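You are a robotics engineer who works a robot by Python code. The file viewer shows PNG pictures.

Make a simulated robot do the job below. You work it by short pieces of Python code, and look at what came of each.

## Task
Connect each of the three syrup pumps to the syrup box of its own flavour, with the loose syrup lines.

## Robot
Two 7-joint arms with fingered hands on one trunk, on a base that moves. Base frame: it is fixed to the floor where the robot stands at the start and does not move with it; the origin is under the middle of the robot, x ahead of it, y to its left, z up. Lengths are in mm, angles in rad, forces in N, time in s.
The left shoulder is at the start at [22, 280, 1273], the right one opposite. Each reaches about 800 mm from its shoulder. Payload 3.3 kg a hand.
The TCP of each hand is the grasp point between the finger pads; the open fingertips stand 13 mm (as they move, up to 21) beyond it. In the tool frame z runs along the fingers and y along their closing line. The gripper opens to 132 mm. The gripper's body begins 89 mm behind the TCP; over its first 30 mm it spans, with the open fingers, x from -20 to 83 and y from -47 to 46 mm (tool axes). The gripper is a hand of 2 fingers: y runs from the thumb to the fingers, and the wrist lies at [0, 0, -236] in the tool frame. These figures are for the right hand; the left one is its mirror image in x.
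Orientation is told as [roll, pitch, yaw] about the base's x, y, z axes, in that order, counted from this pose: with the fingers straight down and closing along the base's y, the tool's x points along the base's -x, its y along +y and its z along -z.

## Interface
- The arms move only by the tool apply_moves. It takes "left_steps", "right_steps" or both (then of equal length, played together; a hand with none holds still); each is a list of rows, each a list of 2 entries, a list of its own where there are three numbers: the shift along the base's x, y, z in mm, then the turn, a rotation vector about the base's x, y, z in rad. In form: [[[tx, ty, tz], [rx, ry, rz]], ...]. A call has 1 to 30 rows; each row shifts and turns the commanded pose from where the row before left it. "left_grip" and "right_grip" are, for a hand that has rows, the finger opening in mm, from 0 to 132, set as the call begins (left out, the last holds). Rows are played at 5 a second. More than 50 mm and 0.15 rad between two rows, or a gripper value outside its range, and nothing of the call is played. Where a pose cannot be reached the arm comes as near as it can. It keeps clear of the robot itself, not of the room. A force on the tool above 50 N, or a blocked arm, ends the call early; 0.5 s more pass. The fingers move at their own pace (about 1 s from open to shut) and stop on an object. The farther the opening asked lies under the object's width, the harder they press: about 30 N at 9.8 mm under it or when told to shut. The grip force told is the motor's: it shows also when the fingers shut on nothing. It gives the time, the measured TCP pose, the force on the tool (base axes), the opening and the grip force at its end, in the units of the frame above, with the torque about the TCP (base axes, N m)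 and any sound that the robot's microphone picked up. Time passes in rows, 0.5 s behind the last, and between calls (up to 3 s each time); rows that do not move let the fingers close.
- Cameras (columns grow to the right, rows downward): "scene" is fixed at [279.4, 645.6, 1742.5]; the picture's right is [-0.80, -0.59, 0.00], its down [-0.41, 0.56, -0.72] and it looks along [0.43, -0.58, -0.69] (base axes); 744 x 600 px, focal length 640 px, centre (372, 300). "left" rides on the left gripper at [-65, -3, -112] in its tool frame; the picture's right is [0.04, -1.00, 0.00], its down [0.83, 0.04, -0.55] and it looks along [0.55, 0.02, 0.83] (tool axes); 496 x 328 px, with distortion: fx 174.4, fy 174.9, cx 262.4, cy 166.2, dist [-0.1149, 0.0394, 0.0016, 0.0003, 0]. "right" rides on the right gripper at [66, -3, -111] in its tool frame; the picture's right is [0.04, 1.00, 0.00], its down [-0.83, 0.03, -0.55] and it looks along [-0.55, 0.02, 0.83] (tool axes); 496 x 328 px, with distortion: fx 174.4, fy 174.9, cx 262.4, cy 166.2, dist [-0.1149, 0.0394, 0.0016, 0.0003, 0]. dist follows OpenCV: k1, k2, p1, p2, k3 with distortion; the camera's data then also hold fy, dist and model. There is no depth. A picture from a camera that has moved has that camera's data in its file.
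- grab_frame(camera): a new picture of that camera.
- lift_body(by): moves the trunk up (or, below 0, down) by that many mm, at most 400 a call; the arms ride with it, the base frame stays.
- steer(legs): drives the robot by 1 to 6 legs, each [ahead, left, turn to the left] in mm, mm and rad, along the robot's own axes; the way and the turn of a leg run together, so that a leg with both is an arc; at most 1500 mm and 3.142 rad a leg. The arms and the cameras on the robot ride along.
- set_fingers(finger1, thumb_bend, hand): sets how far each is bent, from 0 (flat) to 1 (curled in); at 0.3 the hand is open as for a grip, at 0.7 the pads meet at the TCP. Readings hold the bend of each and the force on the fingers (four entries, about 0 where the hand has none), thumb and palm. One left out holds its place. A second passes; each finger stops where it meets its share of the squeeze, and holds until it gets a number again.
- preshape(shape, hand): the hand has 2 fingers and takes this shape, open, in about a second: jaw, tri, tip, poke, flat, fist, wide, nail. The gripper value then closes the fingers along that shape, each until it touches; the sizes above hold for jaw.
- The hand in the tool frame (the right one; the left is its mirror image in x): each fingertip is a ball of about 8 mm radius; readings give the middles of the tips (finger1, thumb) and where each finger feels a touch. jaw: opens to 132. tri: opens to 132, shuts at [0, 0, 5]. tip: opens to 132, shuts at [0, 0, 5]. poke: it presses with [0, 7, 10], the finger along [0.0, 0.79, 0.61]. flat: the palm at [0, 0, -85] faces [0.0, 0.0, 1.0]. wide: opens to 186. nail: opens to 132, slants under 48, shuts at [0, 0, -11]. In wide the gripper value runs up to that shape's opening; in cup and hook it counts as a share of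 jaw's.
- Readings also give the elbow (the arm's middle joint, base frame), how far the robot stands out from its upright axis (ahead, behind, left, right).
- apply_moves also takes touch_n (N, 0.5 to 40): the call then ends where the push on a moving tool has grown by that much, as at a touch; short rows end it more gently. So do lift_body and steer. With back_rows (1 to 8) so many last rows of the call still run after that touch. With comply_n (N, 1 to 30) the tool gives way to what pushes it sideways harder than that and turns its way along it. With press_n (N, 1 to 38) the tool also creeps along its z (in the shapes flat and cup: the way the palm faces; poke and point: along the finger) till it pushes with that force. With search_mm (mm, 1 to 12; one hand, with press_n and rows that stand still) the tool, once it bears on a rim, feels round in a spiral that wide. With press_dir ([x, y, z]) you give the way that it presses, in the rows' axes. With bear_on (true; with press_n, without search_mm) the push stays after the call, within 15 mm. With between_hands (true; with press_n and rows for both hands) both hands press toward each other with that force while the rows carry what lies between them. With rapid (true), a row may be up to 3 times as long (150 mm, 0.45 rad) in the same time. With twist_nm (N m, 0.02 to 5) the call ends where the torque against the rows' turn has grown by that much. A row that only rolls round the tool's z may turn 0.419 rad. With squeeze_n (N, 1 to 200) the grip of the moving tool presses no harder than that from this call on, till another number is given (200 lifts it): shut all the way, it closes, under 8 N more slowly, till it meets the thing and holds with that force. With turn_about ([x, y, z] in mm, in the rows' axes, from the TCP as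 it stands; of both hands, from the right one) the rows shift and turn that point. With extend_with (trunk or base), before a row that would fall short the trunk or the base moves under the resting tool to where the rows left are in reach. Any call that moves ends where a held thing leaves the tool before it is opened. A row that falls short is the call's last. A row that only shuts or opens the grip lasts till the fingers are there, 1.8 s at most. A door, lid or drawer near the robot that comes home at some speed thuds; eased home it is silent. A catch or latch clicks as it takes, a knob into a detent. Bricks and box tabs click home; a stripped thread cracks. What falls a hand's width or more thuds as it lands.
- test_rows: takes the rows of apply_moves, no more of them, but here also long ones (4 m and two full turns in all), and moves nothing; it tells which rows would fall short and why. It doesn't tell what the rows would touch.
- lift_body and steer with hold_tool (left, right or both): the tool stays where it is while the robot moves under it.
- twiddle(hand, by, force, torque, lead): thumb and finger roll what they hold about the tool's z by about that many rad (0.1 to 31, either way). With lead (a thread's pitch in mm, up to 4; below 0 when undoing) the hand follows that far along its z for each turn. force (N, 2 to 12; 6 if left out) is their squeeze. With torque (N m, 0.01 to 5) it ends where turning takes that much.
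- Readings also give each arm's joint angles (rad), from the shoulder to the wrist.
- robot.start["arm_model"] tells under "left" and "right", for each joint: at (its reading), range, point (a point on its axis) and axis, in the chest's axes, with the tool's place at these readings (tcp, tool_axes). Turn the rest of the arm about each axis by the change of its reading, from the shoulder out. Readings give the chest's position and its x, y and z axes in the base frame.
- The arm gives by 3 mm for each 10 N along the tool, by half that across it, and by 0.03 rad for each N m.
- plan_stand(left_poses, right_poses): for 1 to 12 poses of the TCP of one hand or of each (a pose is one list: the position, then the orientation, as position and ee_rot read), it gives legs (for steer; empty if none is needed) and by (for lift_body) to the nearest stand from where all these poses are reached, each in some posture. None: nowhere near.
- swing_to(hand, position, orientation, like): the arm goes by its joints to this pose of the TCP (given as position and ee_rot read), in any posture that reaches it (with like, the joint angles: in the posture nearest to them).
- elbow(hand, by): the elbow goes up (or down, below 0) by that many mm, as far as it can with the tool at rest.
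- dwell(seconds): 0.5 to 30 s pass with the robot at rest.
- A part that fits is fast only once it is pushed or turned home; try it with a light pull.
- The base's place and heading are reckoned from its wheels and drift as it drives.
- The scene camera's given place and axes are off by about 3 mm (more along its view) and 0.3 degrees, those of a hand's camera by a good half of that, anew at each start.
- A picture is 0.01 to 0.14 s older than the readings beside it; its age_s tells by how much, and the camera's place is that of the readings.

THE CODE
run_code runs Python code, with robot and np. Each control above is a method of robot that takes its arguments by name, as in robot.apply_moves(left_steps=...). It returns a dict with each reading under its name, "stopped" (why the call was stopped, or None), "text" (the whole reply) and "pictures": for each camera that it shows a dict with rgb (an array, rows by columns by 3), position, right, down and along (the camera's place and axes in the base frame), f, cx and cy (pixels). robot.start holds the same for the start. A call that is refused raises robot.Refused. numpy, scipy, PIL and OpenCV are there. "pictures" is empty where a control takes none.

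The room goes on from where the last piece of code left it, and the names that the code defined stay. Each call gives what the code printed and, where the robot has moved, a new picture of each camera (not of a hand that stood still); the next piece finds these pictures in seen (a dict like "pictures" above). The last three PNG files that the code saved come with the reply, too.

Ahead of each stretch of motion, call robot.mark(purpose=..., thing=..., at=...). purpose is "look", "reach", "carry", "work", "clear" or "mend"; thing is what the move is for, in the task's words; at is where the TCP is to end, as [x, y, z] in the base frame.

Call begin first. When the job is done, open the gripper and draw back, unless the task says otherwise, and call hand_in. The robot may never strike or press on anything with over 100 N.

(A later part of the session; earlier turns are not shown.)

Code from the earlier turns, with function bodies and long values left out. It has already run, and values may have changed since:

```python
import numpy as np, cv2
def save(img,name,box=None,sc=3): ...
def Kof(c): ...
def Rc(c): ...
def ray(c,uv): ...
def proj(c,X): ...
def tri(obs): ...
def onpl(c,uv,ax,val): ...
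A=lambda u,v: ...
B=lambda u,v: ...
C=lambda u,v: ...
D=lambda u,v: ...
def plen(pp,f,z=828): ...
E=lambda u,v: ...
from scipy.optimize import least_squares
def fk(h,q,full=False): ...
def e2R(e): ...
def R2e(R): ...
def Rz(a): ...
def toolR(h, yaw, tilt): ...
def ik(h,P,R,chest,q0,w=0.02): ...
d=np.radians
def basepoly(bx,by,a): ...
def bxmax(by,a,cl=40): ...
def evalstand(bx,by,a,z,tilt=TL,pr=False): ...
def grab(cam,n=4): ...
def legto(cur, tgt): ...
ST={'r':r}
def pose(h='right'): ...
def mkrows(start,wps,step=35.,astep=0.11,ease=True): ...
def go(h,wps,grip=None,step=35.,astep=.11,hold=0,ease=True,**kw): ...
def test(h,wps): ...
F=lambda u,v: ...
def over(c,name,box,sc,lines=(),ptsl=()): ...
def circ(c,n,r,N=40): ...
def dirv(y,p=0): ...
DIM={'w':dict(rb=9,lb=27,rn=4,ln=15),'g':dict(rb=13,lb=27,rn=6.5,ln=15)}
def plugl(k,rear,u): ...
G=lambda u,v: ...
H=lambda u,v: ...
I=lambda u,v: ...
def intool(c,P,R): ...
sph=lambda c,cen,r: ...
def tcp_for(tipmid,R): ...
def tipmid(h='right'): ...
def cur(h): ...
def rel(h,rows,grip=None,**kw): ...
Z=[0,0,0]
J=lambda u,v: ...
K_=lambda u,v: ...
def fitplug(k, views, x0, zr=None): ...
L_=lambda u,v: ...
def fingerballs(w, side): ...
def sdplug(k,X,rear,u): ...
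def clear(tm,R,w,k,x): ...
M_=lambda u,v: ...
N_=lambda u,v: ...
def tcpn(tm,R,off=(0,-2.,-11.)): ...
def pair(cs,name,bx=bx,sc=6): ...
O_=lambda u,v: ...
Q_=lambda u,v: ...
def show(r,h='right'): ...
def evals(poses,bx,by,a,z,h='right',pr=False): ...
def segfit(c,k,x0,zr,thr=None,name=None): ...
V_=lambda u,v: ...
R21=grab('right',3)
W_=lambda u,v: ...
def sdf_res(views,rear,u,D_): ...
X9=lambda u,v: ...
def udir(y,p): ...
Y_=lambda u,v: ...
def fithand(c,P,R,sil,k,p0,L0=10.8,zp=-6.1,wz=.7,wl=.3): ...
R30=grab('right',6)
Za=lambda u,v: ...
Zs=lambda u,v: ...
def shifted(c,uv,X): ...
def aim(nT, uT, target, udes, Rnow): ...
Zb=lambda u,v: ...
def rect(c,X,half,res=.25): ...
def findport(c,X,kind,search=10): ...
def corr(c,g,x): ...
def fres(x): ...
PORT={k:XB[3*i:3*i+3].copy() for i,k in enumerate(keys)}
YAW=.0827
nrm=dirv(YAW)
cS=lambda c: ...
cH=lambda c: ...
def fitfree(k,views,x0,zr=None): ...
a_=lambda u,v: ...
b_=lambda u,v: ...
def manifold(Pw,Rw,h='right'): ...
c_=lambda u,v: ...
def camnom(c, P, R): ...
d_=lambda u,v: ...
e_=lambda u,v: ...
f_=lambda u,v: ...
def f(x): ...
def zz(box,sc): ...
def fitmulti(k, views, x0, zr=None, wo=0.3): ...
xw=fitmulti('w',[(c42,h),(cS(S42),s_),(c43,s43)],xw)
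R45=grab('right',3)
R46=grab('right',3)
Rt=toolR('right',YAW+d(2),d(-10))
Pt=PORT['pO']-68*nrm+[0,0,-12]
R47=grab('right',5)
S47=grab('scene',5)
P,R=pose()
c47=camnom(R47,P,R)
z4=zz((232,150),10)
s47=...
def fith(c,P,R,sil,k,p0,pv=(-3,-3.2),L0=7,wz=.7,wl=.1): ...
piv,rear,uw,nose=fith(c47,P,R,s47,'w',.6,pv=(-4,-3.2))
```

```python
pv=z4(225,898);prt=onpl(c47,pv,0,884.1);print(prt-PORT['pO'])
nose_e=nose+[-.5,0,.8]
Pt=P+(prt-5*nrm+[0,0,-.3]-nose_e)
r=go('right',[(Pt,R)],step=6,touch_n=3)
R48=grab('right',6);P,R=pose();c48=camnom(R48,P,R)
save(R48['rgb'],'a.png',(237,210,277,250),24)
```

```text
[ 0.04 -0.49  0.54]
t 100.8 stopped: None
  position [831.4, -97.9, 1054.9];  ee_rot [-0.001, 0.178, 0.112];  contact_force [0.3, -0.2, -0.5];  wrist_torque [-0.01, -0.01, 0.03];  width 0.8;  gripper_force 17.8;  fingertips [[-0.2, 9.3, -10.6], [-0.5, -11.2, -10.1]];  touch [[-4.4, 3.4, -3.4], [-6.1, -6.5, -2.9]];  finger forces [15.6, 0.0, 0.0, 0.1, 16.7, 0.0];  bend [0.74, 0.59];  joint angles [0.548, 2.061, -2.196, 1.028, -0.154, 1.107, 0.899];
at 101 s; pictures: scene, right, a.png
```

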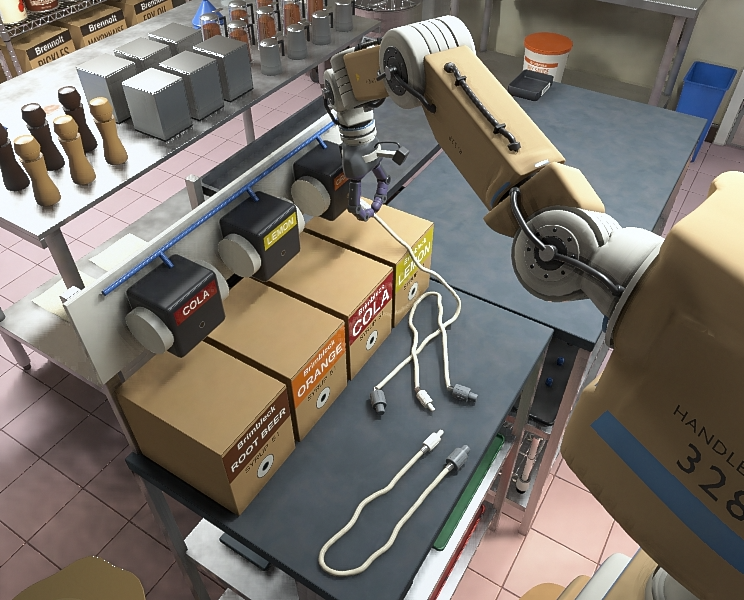

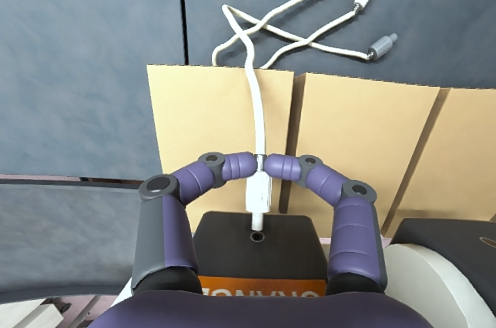

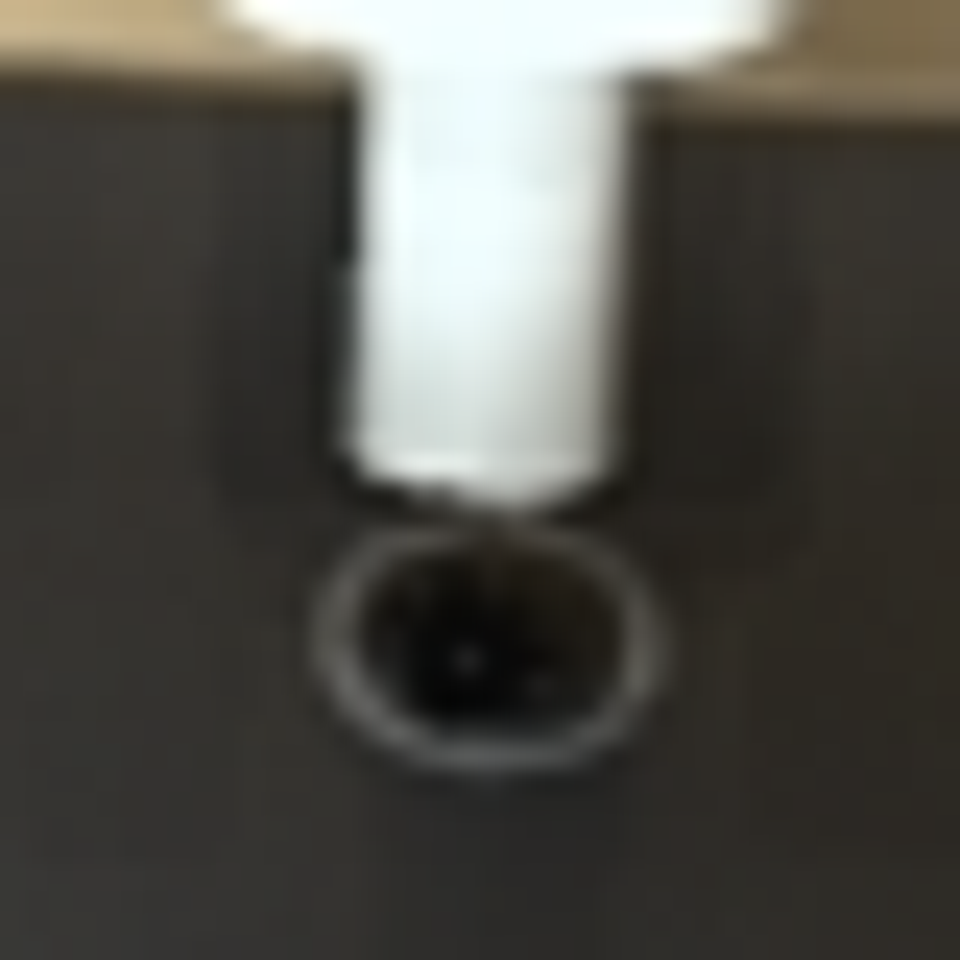

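```python
robot.mark(purpose='work',thing='white plug of the first line into the orange pump',at=[850,-97,1075])
P_0=P.copy()
r=rel('right',[(1.5*nrm+[0,0,.2],Z)]*4,touch_n=2)
R49=grab('right',6);P,R=pose();print('went',(P-P_0)@nrm,P-P_0)
save(R49['rgb'],'a.png',(237,210,277,250),24)
```

```text
t 102.0 stopped: None
  position [838.7, -98.5, 1056.1];  ee_rot [0.0, 0.177, 0.112];  contact_force [-1.8, 0.7, -0.6];  wrist_torque [-0.01, -0.06, 0.03];  width 0.7;  gripper_force 18.0;  fingertips [[-0.2, 9.3, -10.6], [-0.5, -11.2, -10.1]];  touch [[-6.0, 3.8, -2.2], [-4.7, -6.9, -2.9]];  finger forces [15.9, 0.1, 0.0, 0.0, 16.9, 0.1];  bend [0.74, 0.59];  joint angles [0.565, 2.04, -2.21, 0.974, -0.155, 1.136, 0.901];
went 7.225487357512357 [ 7.3 -0.6  1.2]
at 102 s; pictures: scene, right, a.png
```

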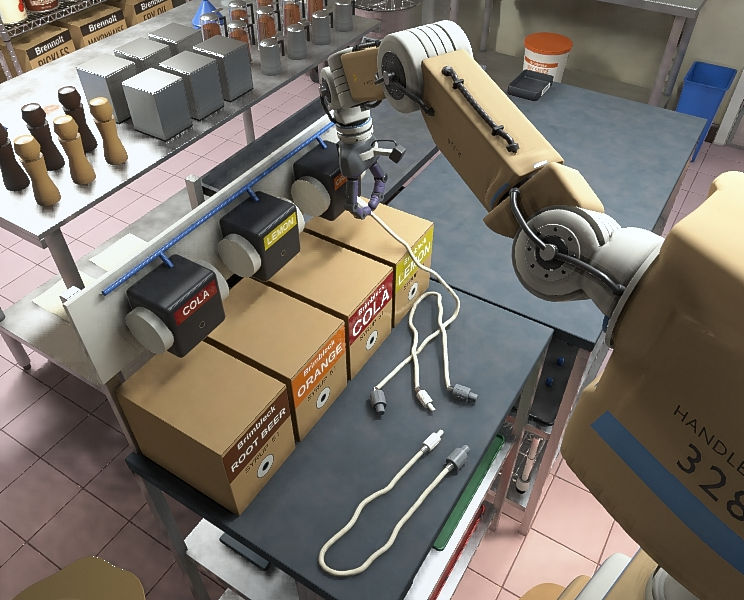

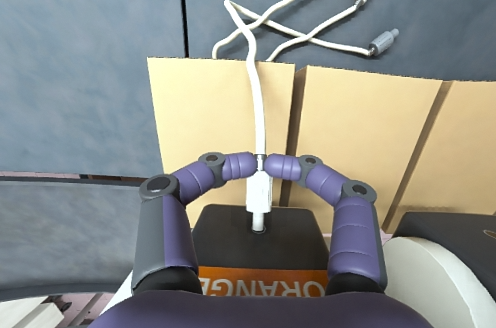

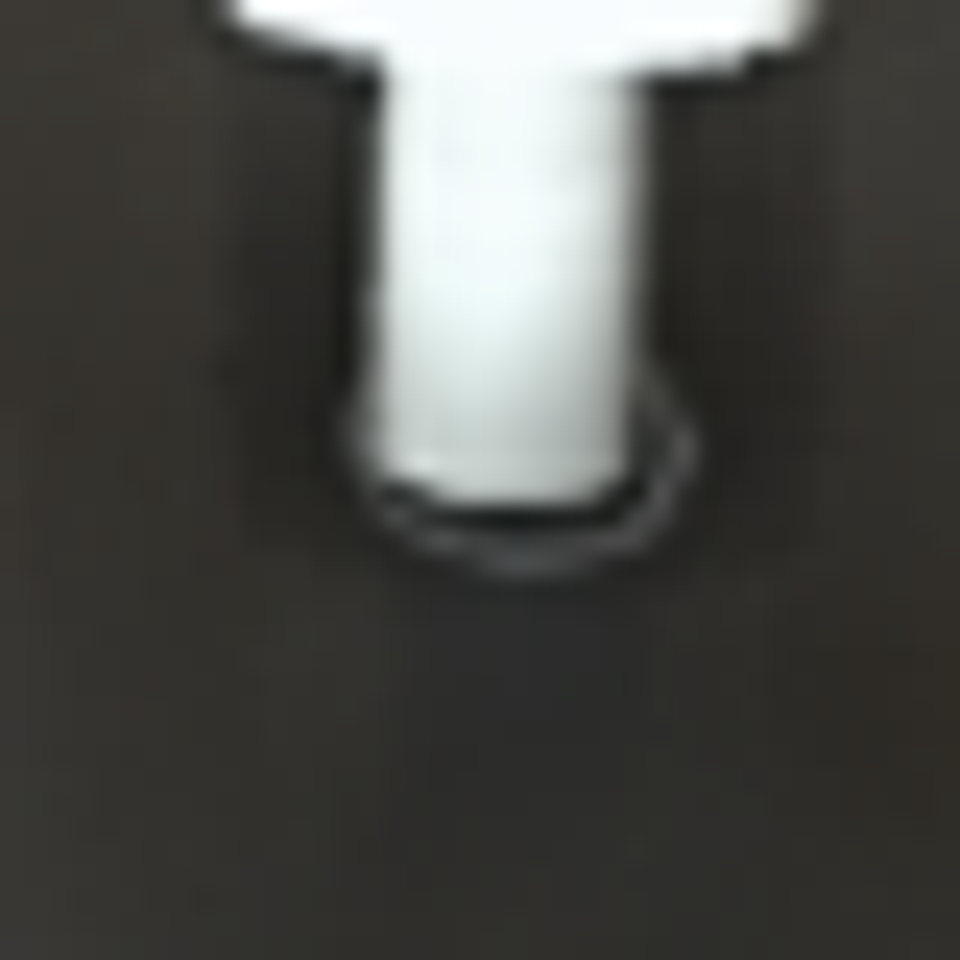

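```python
P_1=P.copy()
rows=[(np.array([0,0,2.])-k*nrm+[0,.1,0],Z) for k in (.6,.55,.45,.35,.25,.15,.1,0)]+[(Z,Z)]*3
r=rel('right',rows,press_n=3,press_dir=nrm.tolist())
R50=grab('right',6);P,R=pose();print('went',(P-P_1)@nrm,P-P_1)
save(R50['rgb'],'a.png',(232,150,292,240),12)
```

```text
t 104.3 stopped: stopped in row 10 (right hand): the held thing left the tool; the commanded pose is now the measured one
  position [838.0, -96.5, 1072.0];  ee_rot [0.0, 0.177, 0.112];  contact_force [-0.2, -0.8, -0.9];  wrist_torque [0.0, 0.01, -0.02];  width 0.0;  gripper_force 17.8;  fingertips [[0.0, 3.5, -11.4], [0.4, -7.0, -13.9]];  finger forces [0.0, 0.1, 0.1, 0.0, 0.0, 0.1];  bend [0.77, 0.88];  joint angles [0.513, 2.07, -2.166, 0.995, -0.157, 1.155, 0.899];
went -0.5323960844511798 [-0.7  2.  15.9]
at 105 s; pictures: scene, right, a.png
```

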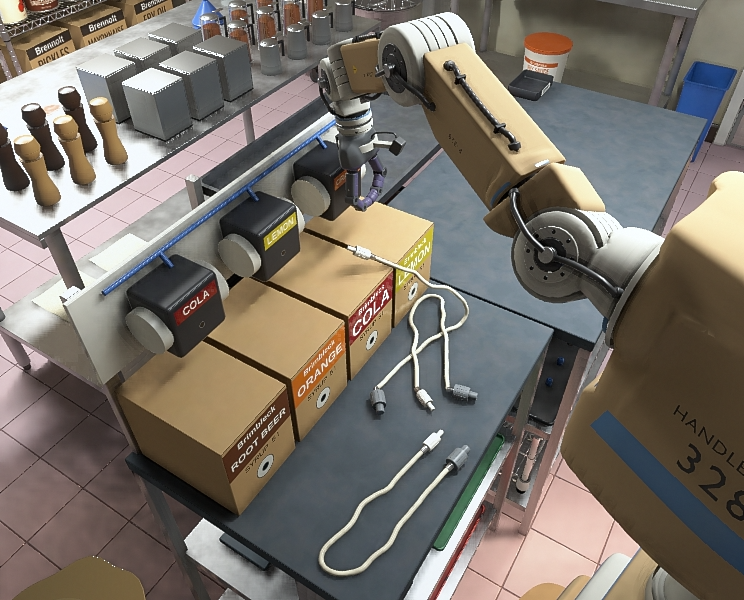

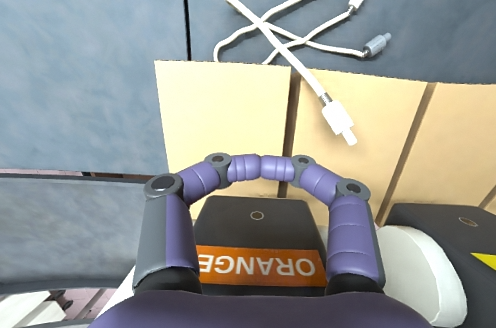

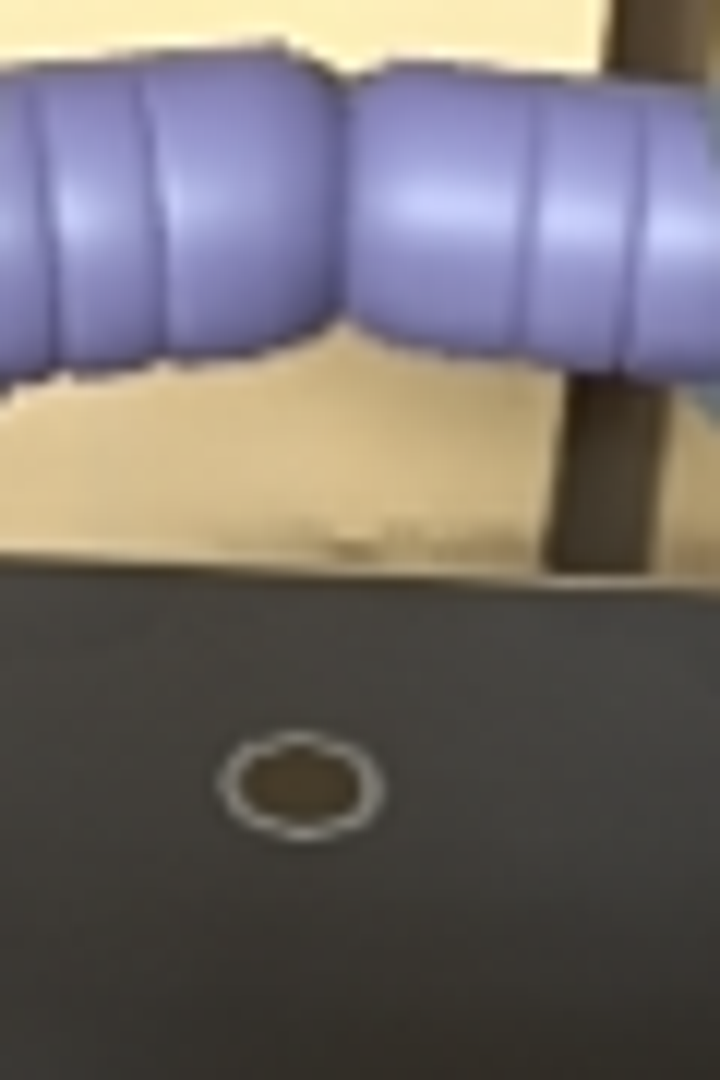

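```python
robot.mark(purpose='mend',thing='white plug of the first line: take its body from over the cola box',at=[800,-30,1030])
r=go('right',[(np.array([790,-72,1080.]),toolR('right',d(26),d(16)))],step=22,astep=.12)
r=robot.preshape(shape='jaw',hand='right');ST['r']=r
R51=grab('right',5);S51=grab('scene',6);P,R=pose();c51=camnom(R51,P,R)
save(R51['rgb'],'a.png',(250,90,330,170),10);save(S51['rgb'],'b.png',(345,235,395,275),18)
```

```text
t 106.5 stopped: None
  position [789.3, -71.2, 1079.0];  ee_rot [-0.001, -0.28, 0.454];  contact_force [0.4, -0.6, -0.7];  wrist_torque [-0.02, 0.0, 0.03];  width 0.0;  gripper_force 17.8;  fingertips [[0.0, 3.5, -11.4], [0.4, -7.0, -13.9]];  finger forces [0.1, 0.0, 0.0, 0.0, 0.0, 0.0];  bend [0.77, 0.88];  joint angles [0.529, 2.524, -2.208, 1.785, 0.162, 0.443, 0.532];
at 107 s; pictures: scene, right, a.png, b.png
```

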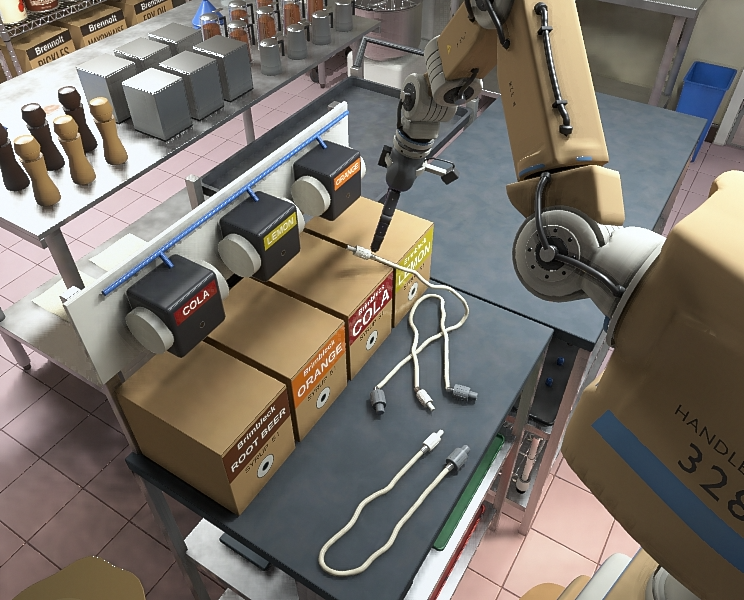

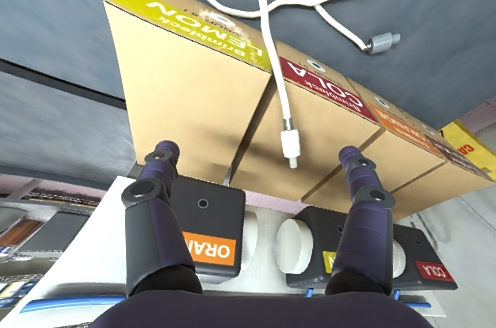

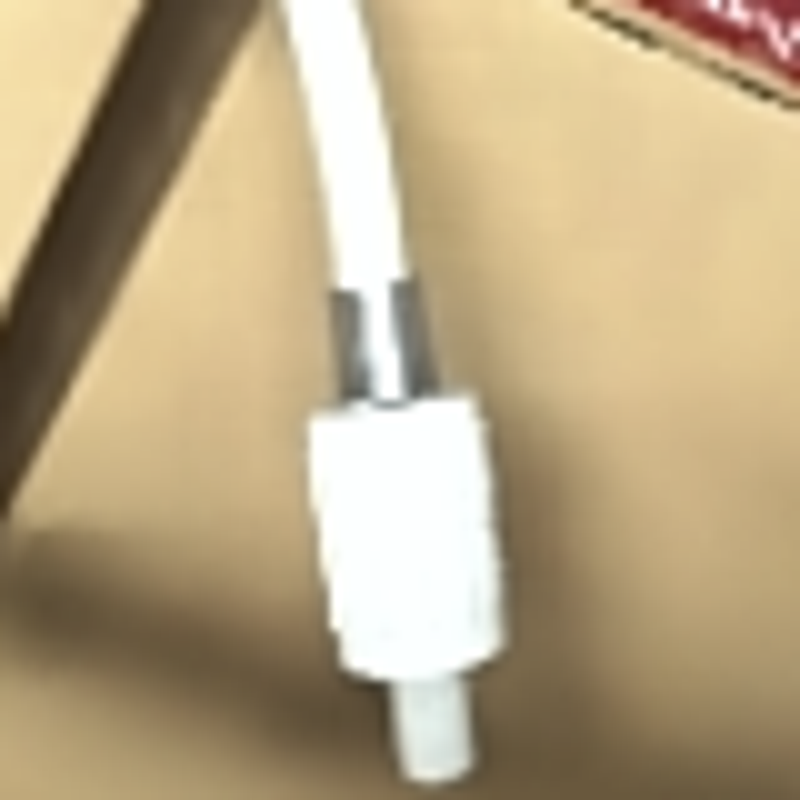

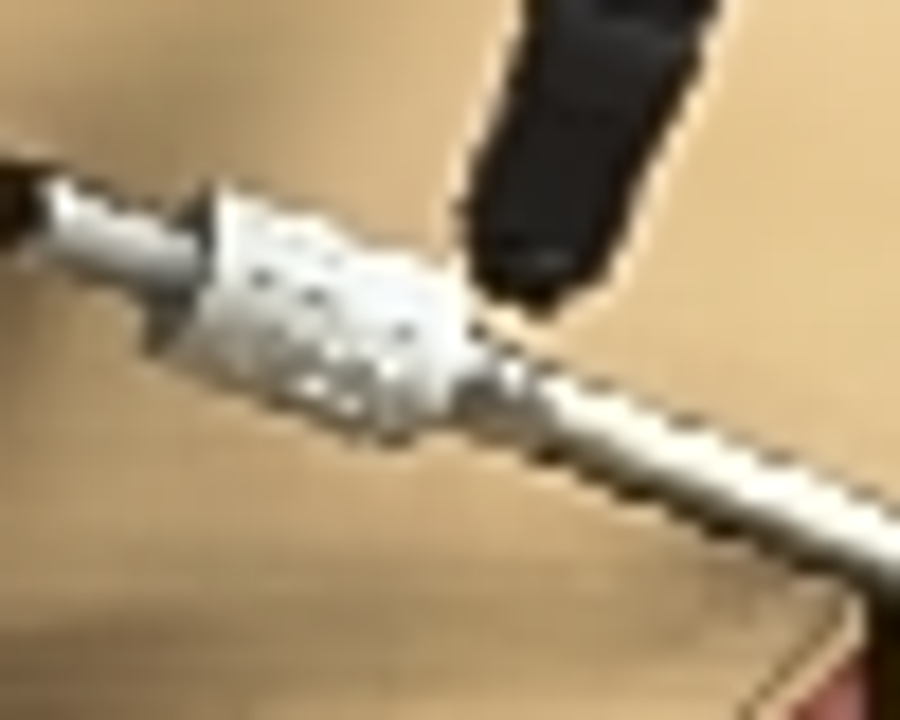

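```python
import inspect
S=grab('scene',4); Rr=grab('right',4); Lf=grab('left',2)
from PIL import Image
Image.fromarray(S['rgb'].astype(np.uint8)).resize((1488,1200),Image.LANCZOS).save('s.png')
Image.fromarray(Rr['rgb'].astype(np.uint8)).resize((1488,984),Image.LANCZOS).save('r.png')
print(ST['r']['text'])
```

```text
<lambda> (c)
<lambda> (c)
time: 107.5
left_position: [-47.2, 519.5, 1315.2]
left_ee_rot: [0.0, 0.003, 1.421]
left_contact_force: [0.0, -0.1, 0.3]
left_wrist_torque: [0.0, -0.01, 0.04]
left_width: 131.9
left_gripper_force: 0.0
left_shape: jaw
left_bend: [0.3, 0.3]
left_finger forces: [0.0, 0.0, 0.1, 0.0, 0.0, 0.0]
left_fingertips: [[0.2, 74.4, 4.5], [-0.1, -75.1, 5.4]]
left_joint angles: [2.697, 0.335, -2.157, 1.655, -1.45, 1.014, -2.089]
left_elbow: [-200.3, 359.6, 1577.2]
right_position: [789.1, -71.4, 1079.2]
right_ee_rot: [-0.001, -0.278, 0.452]
right_contact_force: [-1.1, -0.4, -0.6]
right_wrist_torque: [0.02, 0.02, -0.02]
right_width: 126.3
right_gripper_force: 0.1
right_shape: jaw
right_bend: [0.33, 0.32]
right_finger forces: [0.1, 0.1, 0.0, 0.0, 0.0, 0.0]
right_fingertips: [[0.1, 69.6, 7.1], [0.3, -72.8, 5.0]]
right_joint angles: [0.529, 2.525, -2.208, 1.785, 0.161, 0.447, 0.532]
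right_elbow: [575.5, -22.2, 1516.5]
trunk travel left (down, up): [-611.0, 150.0]
robot x, y, heading: [126.1, 149.5, 1.421]
stands out: [430.0, 289.0, 422.0, 743.0]
chest position: [130.2, 151.9, 1329.2]
chest axes: [[0.1482, 0.9889, -0.0049], [-0.989, 0.1482, 0.0015], [0.0022, 0.0046, 1.0]]
at 107 s; pictures: s.png, r.png
```

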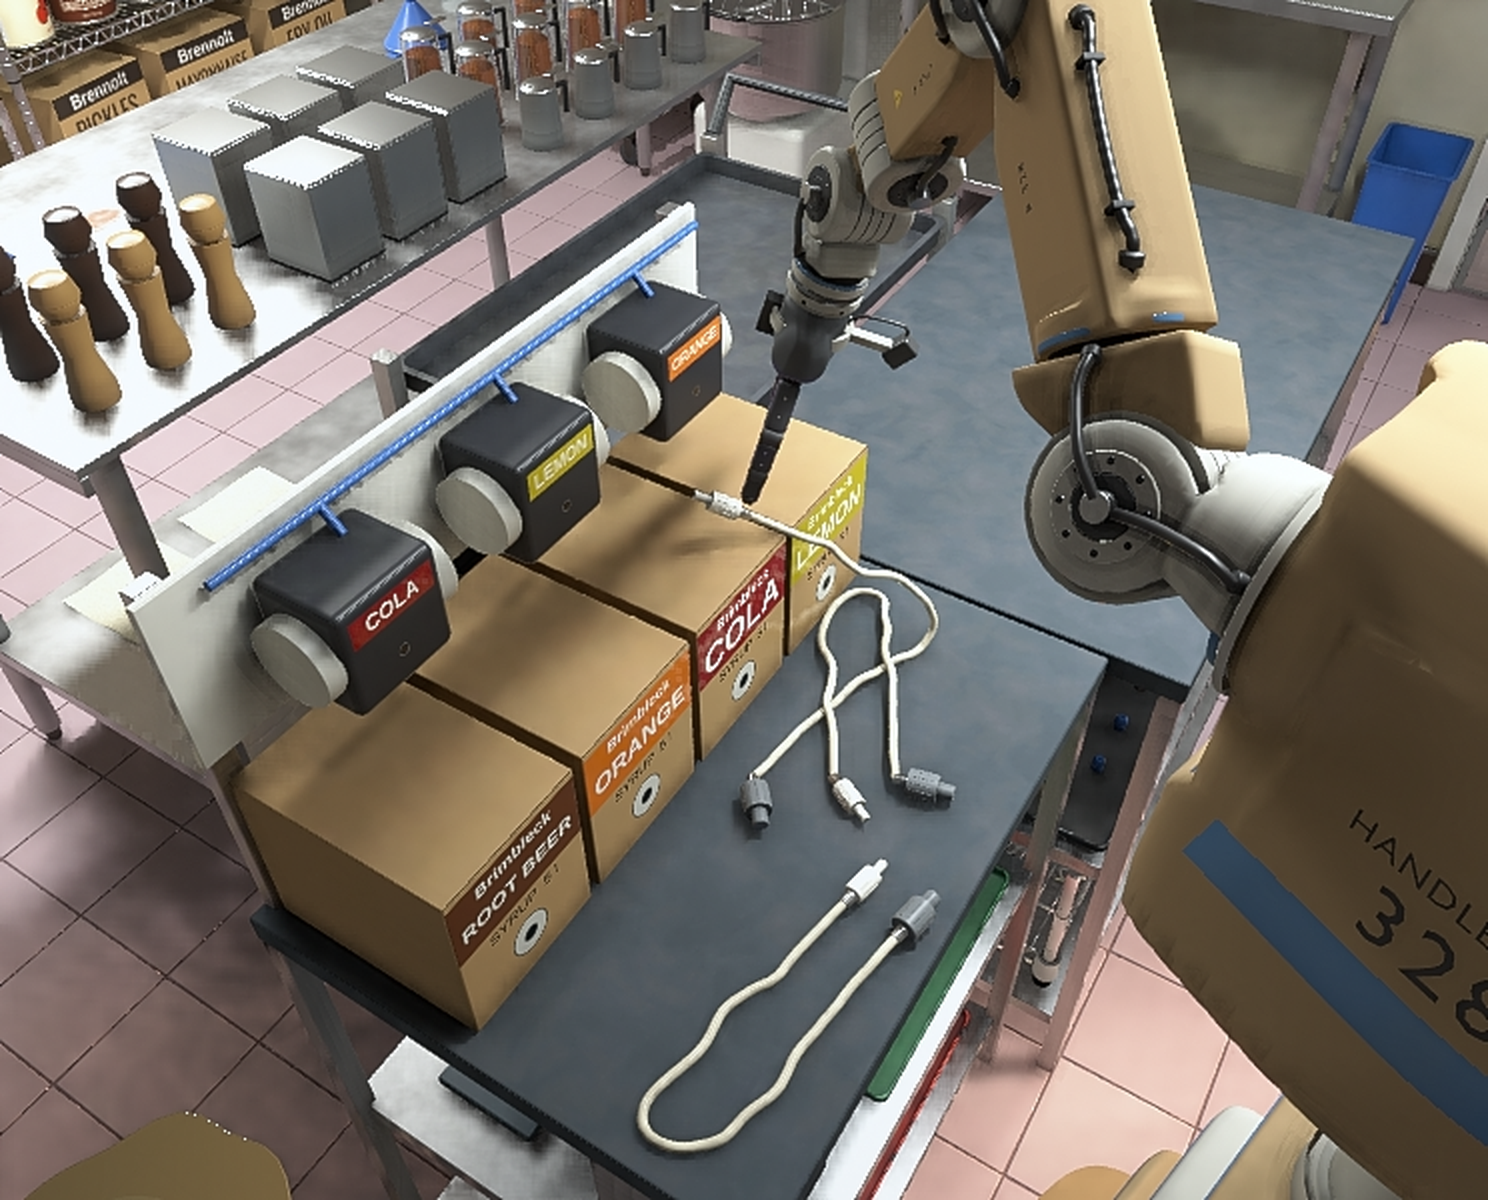

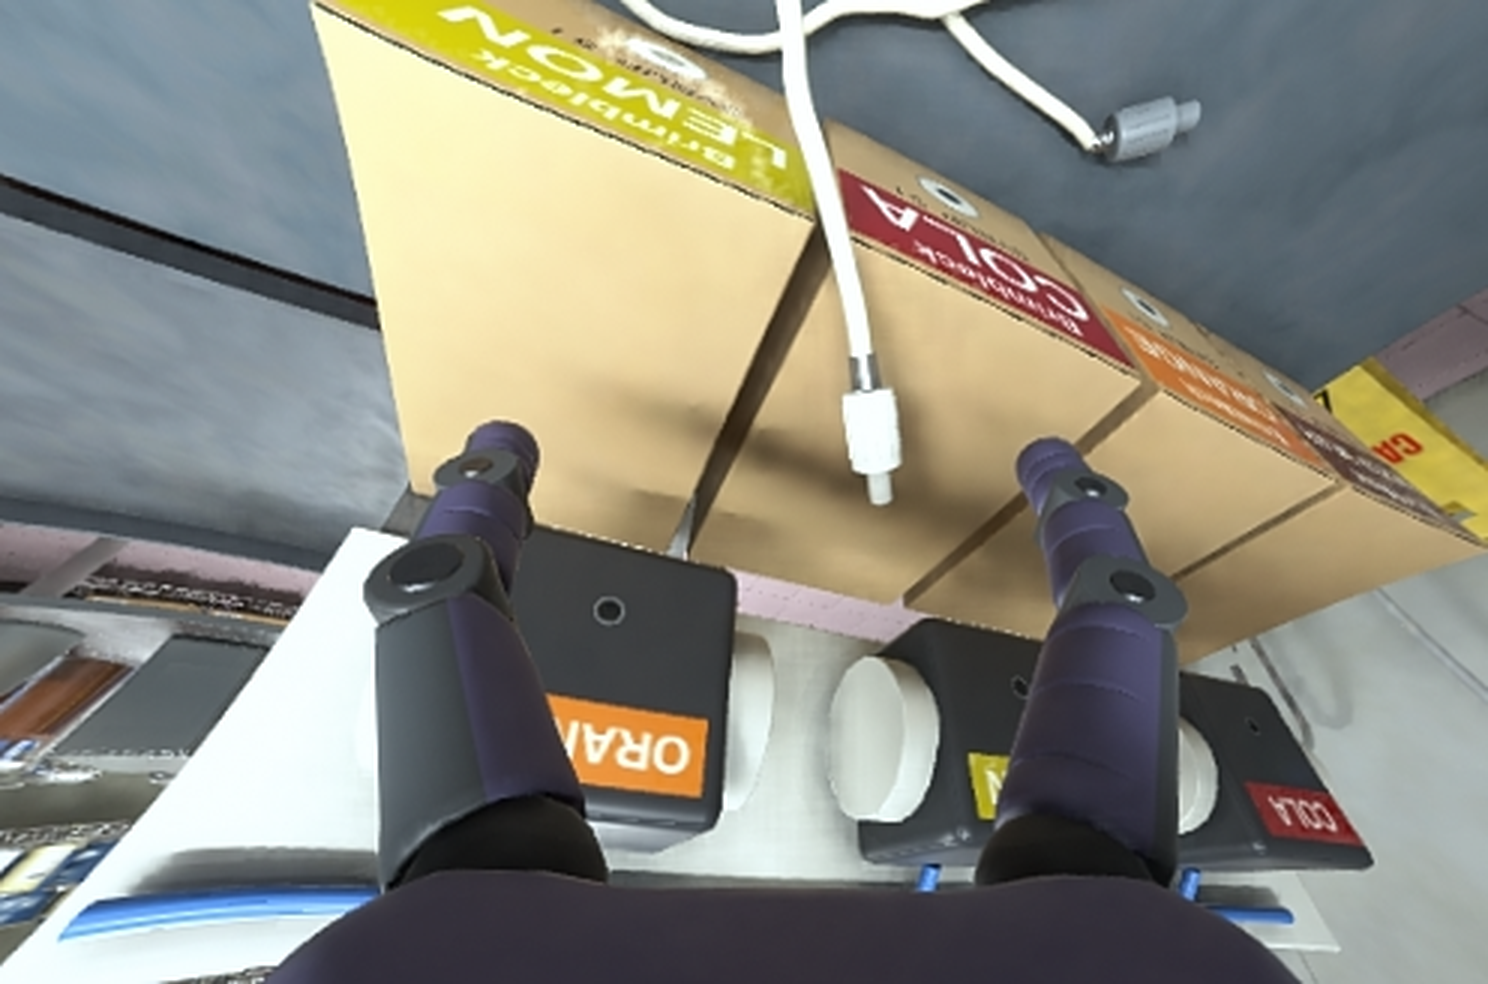

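```python
import time
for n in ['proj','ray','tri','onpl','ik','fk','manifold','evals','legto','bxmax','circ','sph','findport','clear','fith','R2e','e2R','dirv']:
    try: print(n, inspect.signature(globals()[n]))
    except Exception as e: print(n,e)
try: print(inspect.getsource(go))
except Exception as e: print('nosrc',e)
print(DIM, PORT, xw)
print({k:(v if k!='rgb' else v.shape) for k,v in Rr.items()})
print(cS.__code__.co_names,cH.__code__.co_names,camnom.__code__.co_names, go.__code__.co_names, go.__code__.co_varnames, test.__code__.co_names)
print(list(ST['r'].keys()))
```

```text
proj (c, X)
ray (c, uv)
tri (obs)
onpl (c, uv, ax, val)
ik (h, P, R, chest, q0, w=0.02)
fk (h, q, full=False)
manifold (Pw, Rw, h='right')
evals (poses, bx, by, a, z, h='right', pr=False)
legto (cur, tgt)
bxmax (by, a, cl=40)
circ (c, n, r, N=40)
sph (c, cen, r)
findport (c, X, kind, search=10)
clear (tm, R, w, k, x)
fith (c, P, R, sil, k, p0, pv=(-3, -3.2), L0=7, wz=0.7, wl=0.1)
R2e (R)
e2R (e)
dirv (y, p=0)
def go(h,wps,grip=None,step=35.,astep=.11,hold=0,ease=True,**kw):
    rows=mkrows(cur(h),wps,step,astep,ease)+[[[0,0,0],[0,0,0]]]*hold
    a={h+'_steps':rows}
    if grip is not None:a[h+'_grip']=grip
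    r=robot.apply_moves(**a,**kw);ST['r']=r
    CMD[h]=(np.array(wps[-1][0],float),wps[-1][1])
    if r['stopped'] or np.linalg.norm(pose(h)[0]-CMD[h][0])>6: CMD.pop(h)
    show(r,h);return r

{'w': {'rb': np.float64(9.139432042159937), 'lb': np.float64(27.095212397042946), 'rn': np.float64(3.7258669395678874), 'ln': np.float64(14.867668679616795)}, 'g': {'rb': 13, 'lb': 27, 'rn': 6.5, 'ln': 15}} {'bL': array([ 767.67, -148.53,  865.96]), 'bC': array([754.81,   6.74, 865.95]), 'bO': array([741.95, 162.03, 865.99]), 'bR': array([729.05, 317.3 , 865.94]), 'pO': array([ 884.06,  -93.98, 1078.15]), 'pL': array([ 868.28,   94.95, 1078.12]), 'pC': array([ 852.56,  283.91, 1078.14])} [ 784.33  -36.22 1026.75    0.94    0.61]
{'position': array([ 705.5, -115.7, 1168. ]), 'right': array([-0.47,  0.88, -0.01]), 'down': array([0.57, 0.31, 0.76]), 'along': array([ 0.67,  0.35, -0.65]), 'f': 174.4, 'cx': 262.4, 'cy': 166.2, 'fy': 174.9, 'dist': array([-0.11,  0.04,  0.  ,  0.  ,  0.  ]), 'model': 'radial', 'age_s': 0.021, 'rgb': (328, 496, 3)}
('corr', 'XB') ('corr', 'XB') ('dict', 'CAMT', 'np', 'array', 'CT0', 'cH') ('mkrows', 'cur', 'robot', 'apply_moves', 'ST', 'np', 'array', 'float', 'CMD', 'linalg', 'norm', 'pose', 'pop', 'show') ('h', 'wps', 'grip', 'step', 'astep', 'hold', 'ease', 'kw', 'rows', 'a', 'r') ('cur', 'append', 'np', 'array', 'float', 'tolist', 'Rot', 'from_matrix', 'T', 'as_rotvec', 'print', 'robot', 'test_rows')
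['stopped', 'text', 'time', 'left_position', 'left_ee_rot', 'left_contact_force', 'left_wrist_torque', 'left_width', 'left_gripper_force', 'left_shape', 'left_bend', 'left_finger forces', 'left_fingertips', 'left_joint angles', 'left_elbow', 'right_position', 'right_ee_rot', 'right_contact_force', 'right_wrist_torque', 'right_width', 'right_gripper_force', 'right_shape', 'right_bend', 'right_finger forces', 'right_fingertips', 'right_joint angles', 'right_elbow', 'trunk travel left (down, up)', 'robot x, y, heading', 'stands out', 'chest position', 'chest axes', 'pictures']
at 107 s; pictures: none, as the robot has not moved
```

```python
import cv2
from scipy.optimize import least_squares
from scipy.ndimage import map_coordinates, gaussian_filter
from scipy.spatial.transform import Rotation as Rot
def frame(u):
    ex=np.array(u,float)/np.linalg.norm(u); ey=np.cross([0,0,1.],ex); ey/=np.linalg.norm(ey); return ex,ey,np.cross(ex,ey)
def handR(u,roll,lean):
    ex,ey,ez=frame(u)
    ez2=ez*np.cos(roll)+ey*np.sin(roll); ey2=ey*np.cos(roll)-ez*np.sin(roll)
    z=-ez2*np.cos(lean)+ex*np.sin(lean); x=-ex*np.cos(lean)-ez2*np.sin(lean)
    return np.column_stack([x,ey2,z])
print(np.round(handR(dirv(.3),0,.2)-toolR('right',.3,.2),3))
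def cylpts(k,rear,u,cam,n=7):
    """contour sample points (3D) of body and nose, with the part id; and 3D outward offsets"""
    D=DIM[k]; C=np.array(cam['position']); out=[]
    for pid,(s0,s1,r) in enumerate([(0,D['lb'],D['rb']),(D['lb'],D['lb']+D['ln'],D['rn'])]):
        v=C-rear; va=v@u; vp=v-va*u; dp=np.linalg.norm(vp); a=vp/dp; b=np.cross(u,a); ph=np.arccos(min(1,r/dp))
        for sg in(1,-1):
            nn=a*np.cos(ph)+sg*b*np.sin(ph)
            for s in np.linspace(s0+2,s1-2,n): out.append((pid,0,s,r,sg*ph))
        for e,(s,sgn) in enumerate([(s0,-1),(s1,1)]):
            if pid==1 and e==0: continue
            vis=(va-s)*sgn>0   # cap faces camera
            angs=np.linspace(ph+.15,2*np.pi-ph-.15,n) if vis else np.linspace(-ph+.15,ph-.15,n)
            for an in angs: out.append((pid,1+e,s,r,an))
    return out
def p3(desc,rear,u,cam):
    C=np.array(cam['position']); v=C-rear; vp=v-(v@u)*u; a=vp/np.linalg.norm(vp); b=np.cross(u,a)
    A=np.array([q[2:] for q in desc])
    return rear+A[:,:1]*u+A[:,1:2]*(np.cos(A[:,2:3])*a+np.sin(A[:,2:3])*b)
def pj(cam,X):
    X=np.atleast_2d(X); v=X-np.array(cam['position']); z=v@np.array(cam['along']); x=v@np.array(cam['right'])/z; y=v@np.array(cam['down'])/z
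    if cam.get('dist') is not None:
        k1,k2,p1,p2,k3=cam['dist']; r2=x*x+y*y; f=1+k1*r2+k2*r2*r2+k3*r2**3
        x,y=x*f+2*p1*x*y+p2*(r2+2*x*x), y*f+p1*(r2+2*y*y)+2*p2*x*y
    return np.column_stack([cam['f']*x+cam['cx'],cam.get('fy',cam['f'])*y+cam['cy']])
cr=cH(Rr); cs=cS(S)
print(pj(cr,PORT['pO']),proj(cr,PORT['pO']),pj(cs,PORT['pO']),proj(cs,PORT['pO']))
def hull(k,rear,u,cam,pid):
    D=DIM[k]; s0,s1,r=[(0,D['lb'],D['rb']),(D['lb'],D['lb']+D['ln'],D['rn']),(-12,0,5.)][pid]
    ex,ey,ez=frame(u); an=np.linspace(0,2*np.pi,32,endpoint=False); ring=r*(np.cos(an)[:,None]*ey+np.sin(an)[:,None]*ez)
    return cv2.convexHull(pj(cam,np.vstack([rear+s0*u+ring,rear+s1*u+ring])).astype(np.float32))
def edges(k,rear,u,cam,chan,rng=2.5,pol=1,occl=(),thr=8,off=-.5):
    desc=cylpts(k,rear,u,cam); uv=pj(cam,p3(desc,rear,u,cam)); H=[hull(k,rear,u,cam,i) for i in range(3)]
    res=[]
    for q,p in zip(desc,uv):
        if any(cv2.pointPolygonTest(H[i],tuple(map(float,p)),True)>-.7 for i in range(3) if i!=q[0]): continue
        if any(np.linalg.norm(p-c)<r for c,r in occl): continue
        h=H[q[0]]; g=np.array([cv2.pointPolygonTest(h,(float(p[0]+a),float(p[1]+b)),True)-cv2.pointPolygonTest(h,(float(p[0]-a),float(p[1]-b)),True) for a,b in((.3,0),(0,.3))])
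        if np.linalg.norm(g)<.2: continue
        nn=-g/np.linalg.norm(g); t=np.arange(-rng-.5,rng+.51,.1); xy=p+t[:,None]*nn
        pr=map_coordinates(chan,[xy[:,1]+off,xy[:,0]+off],order=3,mode='nearest',prefilter=False)
        gr=-(pr[10:]-pr[:-10])*pol if pol else abs(pr[10:]-pr[:-10]); tt=t[5:-5]
        i=np.argmax(gr*np.exp(-tt**2/(2*(1.5*rng)**2)))
        if gr[i]<thr or i in(0,len(tt)-1): continue
        res.append((q,p+tt[i]*nn,nn))
    return res
print(zz((250,90),10)((0,0)) if callable(zz((250,90),10)) else zz((250,90),10))
```

```text
[[-0. -0.  0.]
 [-0.  0.  0.]
 [-0.  0. -0.]]
[[203.17 203.23]] [[203.17 203.23]] [[347.62 194.77]] [[347.62 194.77]]
Traceback (most recent call last):
  File "code87", line 59, in <module>
    print(zz((250,90),10)((0,0)) if callable(zz((250,90),10)) else zz((250,90),10))
          ~~~~~~~~~~~~~~~^^^^^^^
TypeError: zz.<locals>.<lambda>() missing 1 required positional argument: 'v'
at 107 s; pictures: none, as the robot has not moved
```

```python
print(zz((250,90),10)(0,0))
from scipy.ndimage import spline_filter
def chanof(cam,k):
    im=cam['rgb'].astype(float)
    return spline_filter(im[...,2] if k=='w' else im.mean(2),3)
def xu(x): return np.array(x[:3]),dirv(x[3],x[4])
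def track(k,cams,x0,prior=None,occl=None,its=(3,2.5,1.5,1.2),pol=1,wts=None,off=0.,pr=True):
    x=np.array(x0,float); ch=[chanof(c,k) for c in cams]; occl=occl or [()]*len(cams); wts=wts or [1]*len(cams)
    for rng in its:
        E=[edges(k,*xu(x),c,h,rng,pol,o,off=off) for c,h,o in zip(cams,ch,occl)]
        def res(x):
            r=[]
            for c,e,w in zip(cams,E,wts):
                if not e: continue
                uv=pj(c,p3([q[0] for q in e],*xu(x),c)); r+=list(w*((uv-np.array([q[1] for q in e]))*np.array([q[2] for q in e])).sum(1)/.3)
            r+=list((x-x0)/np.array([15,15,15,.4,.4]))
            if prior: r+=list(prior(x))
            return np.array(r)
        s=least_squares(res,x,loss='soft_l1',x_scale=[1,1,1,.03,.03]); x=s.x
    sd=np.sqrt(np.diag(np.linalg.inv(s.jac.T@s.jac)))
    if pr: print('rear',np.round(x[:3],1),'yaw,pitch',np.round(np.degrees(x[3:]),1),'sd',np.round(sd[:3],2),np.round(np.degrees(sd[3:]),2),'n',[len(e) for e in E],'rms',round(float(np.sqrt(np.mean(s.fun**2))*.3),2))
    return x,E
def view(k,cams,x,name,half=(28,22),sc=14,E=None,extra=()):
    ims=[]
    for j,c in enumerate(cams):
        rear,u=xu(x); m=pj(c,rear+20*u)[0]; hw,hh=half
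        x0,y0=int(m[0]-hw),int(m[1]-hh)
        im=Image.fromarray(np.clip(c['rgb'],0,255).astype(np.uint8)).crop((x0,y0,x0+2*hw,y0+2*hh)).resize((2*hw*sc,2*hh*sc),Image.BICUBIC); im=np.array(im)
        T=lambda p:((np.array(p).reshape(-1,2)-[x0,y0]+.5)*sc).astype(np.int32)
        for i in range(3): cv2.polylines(im,[T(hull(k,rear,u,c,i))],True,(255,0,0),1)
        for L in extra: cv2.polylines(im,[T(pj(c,L))],False,(0,255,255),1)
        if E:
            for q in E[j]: cv2.circle(im,tuple(map(int,T(q[1])[0])),3,(0,200,0),-1)
        ims.append(im)
    Image.fromarray(np.hstack(ims)).save(name)
S=grab('scene',8); Rr=grab('right',8); cr=cH(Rr); cs=cS(S)
x0=np.array([793,-37,1022,d(42),d(30)])
view('w',[cr,cs],x0,'a.png')
xa,E=track('w',[cr,cs],x0,its=(4,4,3,2,1.5,1.2))
view('w',[cr,cs],xa,'b.png',E=E)
```

```text
(249.5, 89.5)
rear [ 794.2  -39.2 1021.2] yaw,pitch [40.2 26. ] sd [0.28 0.24 0.51] [0.38 1.08] n [38, 36] rms 0.52
at 107 s; pictures: a.png, b.png
```

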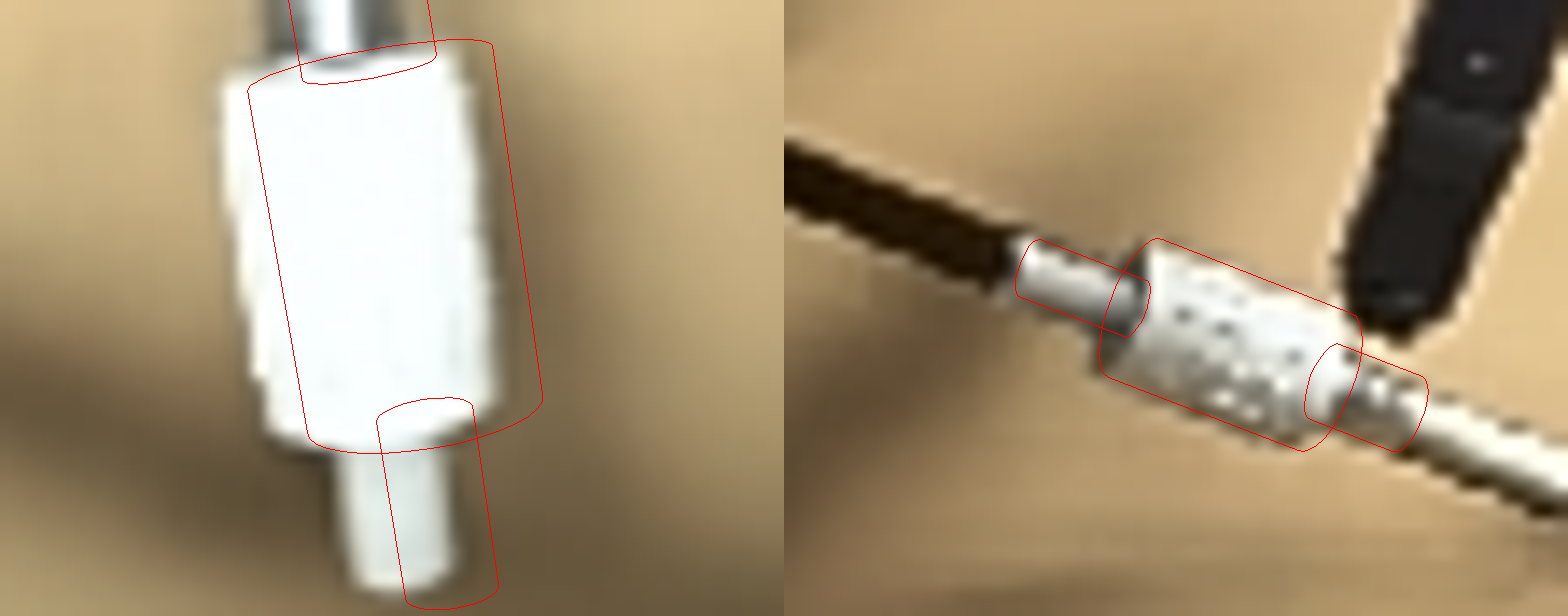

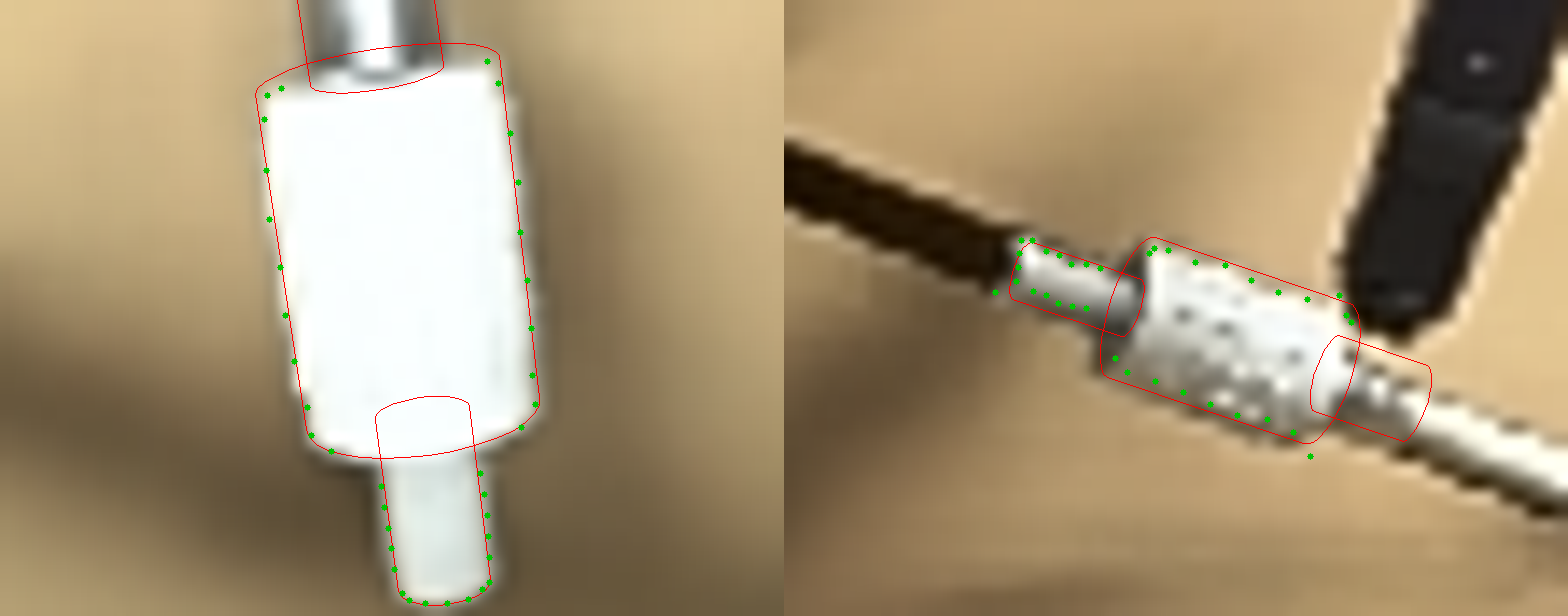

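```python
rear,u=xu([794.2,-39,1021.3,d(40.2),d(28)])
G=rear+11*u
def tcpj(G,R,dz=2.3,dy=-.5): return G-R@np.array([0,dy,dz])
for roll,lean,roll2 in [(30,10,70),(45,10,80),(45,20,80),(55,10,85),(-30,10,-60),(45,0,80)]:
    R1=handR(u,d(roll),d(lean)); P1=tcpj(G,R1)
    G2=PORT['pO']-nrm*(31+8); R2=handR(nrm,d(roll2),d(lean)); P2=tcpj(G2,R2)
    print('----',roll,lean,roll2,'z1',np.round(R1[:,2],2),'z2',np.round(R2[:,2],2))
    test('right',[(P1-35*R1[:,2],R1),(P1,R1),(P2,R2),(P2+nrm*25,R2)])
print(robot.start['arm_model']['right'] if len(str(robot.start['arm_model']['right']))<3000 else '')
```

```text
---- 30 10 70 z1 [ 0.74 -0.02 -0.67] z2 [ 0.25 -0.91 -0.34]
every row is in reach
right fingertips at the last pose, as now bent (base frame): [[869.0, -76.0, 1012.0], [873.0, -123.0, 1146.0]]
---- 45 10 80 z1 [ 0.82 -0.22 -0.53] z2 [ 0.25 -0.95 -0.17]
right hand would fall short: row 1, 2, 3, 4 (row 1: joint 2, 3 at its end (1 is at the shoulder); short by 7.0 mm and 0.105 rad; another posture of the arm reaches the last pose; with extend_with the robot looks for a place from which the rows are in reach)
right fingertips at the last pose, as now bent (base frame): [[871.0, -88.0, 1010.0], [872.0, -111.0, 1150.0]]
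---- 45 20 80 z1 [ 0.9  -0.11 -0.43] z2 [ 0.42 -0.89 -0.16]
right hand would fall short: row 1, 2, 3 (row 1: joint 2, 3 at its end (1 is at the shoulder); short by 19.0 mm and 0.297 rad; another posture of the arm reaches the last pose; with extend_with the robot looks for a place from which the rows are in reach)
right fingertips at the last pose, as now bent (base frame): [[871.0, -87.0, 1010.0], [873.0, -110.0, 1150.0]]
---- 55 10 85 z1 [ 0.84 -0.35 -0.42] z2 [ 0.25 -0.96 -0.09]
right hand would fall short: row 1, 2, 3, 4 (row 1: joint 2, 3 at its end (1 is at the shoulder); short by 14.0 mm and 0.192 rad; another posture of the arm reaches the last pose; with extend_with the robot looks for a place from which the rows are in reach)
right fingertips at the last pose, as now bent (base frame): [[871.0, -94.0, 1009.0], [872.0, -104.0, 1151.0]]
---- -30 10 -60 z1 [ 0.11  0.73 -0.67] z2 [ 0.1   0.86 -0.49]
right hand would fall short: row 3, 4 (row 3: joint 3 at its end (1 is at the shoulder); short by 54.0 mm and 0.471 rad; no clear posture reaches the last pose from here; it does with the base -71.0 mm ahead and -71.0 to the left and the trunk moved by -150.0; it does with the tool turned by [-0.349, -0.157, -0.349] rad about the base axes; with extend_with the robot looks for a place from which the rows are in reach)
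right fingertips at the last pose, as now bent (base frame): [[868.0, -57.0, 1137.0], [874.0, -129.0, 1015.0]]
---- 45 0 80 z1 [ 0.71 -0.33 -0.62] z2 [ 0.08 -0.98 -0.17]
right hand would fall short: row 3, 4 (row 3: joint 1, 5 at its end (1 is at the shoulder); short by 11.0 mm and 0.14 rad; another posture of the arm reaches the last pose; with extend_with the robot looks for a place from which the rows are in reach)
right fingertips at the last pose, as now bent (base frame): [[870.0, -88.0, 1010.0], [872.0, -111.0, 1150.0]]
{'at': [2.67856, -0.25237, -2.53893, 1.0746, -1.17897, 1.48824, 1.03655], 'range': [[-1.15192, 2.96706], [-0.40143, 2.56563], [-2.56563, 2.56563], [0.03491, 2.51327], [-1.46608, 1.46608], [-2.00713, 2.00713], [-3.00197, 3.00197]], 'point': [[16.0, -215.3, 0.7], [16.0, -281.3, 0.7], [53.5, -259.6, 76.5], [160.2, -193.3, 239.5], [320.0, -75.3, 263.9], [380.7, -111.3, 258.9], [381.5, -111.2, 203.9]], 'axis': [[0.0, -1.0, -0.0009], [0.8961, 0.0004, -0.4439], [0.4298, 0.249, 0.8679], [-0.5993, 0.7977, 0.0679], [0.0564, -0.0426, 0.9975], [0.5092, 0.8606, 0.008], [0.0147, 0.0005, -0.9999]], 'slides': [False, False, False, False, False, False, False], 'tcp': [384.2, -111.1, 22.6], 'tool_axes': [[-0.9999, 0.0, -0.0147], [0.0, 1.0, 0.0005], [0.0147, 0.0005, -0.9999]]}
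at 107 s; pictures: scene
```

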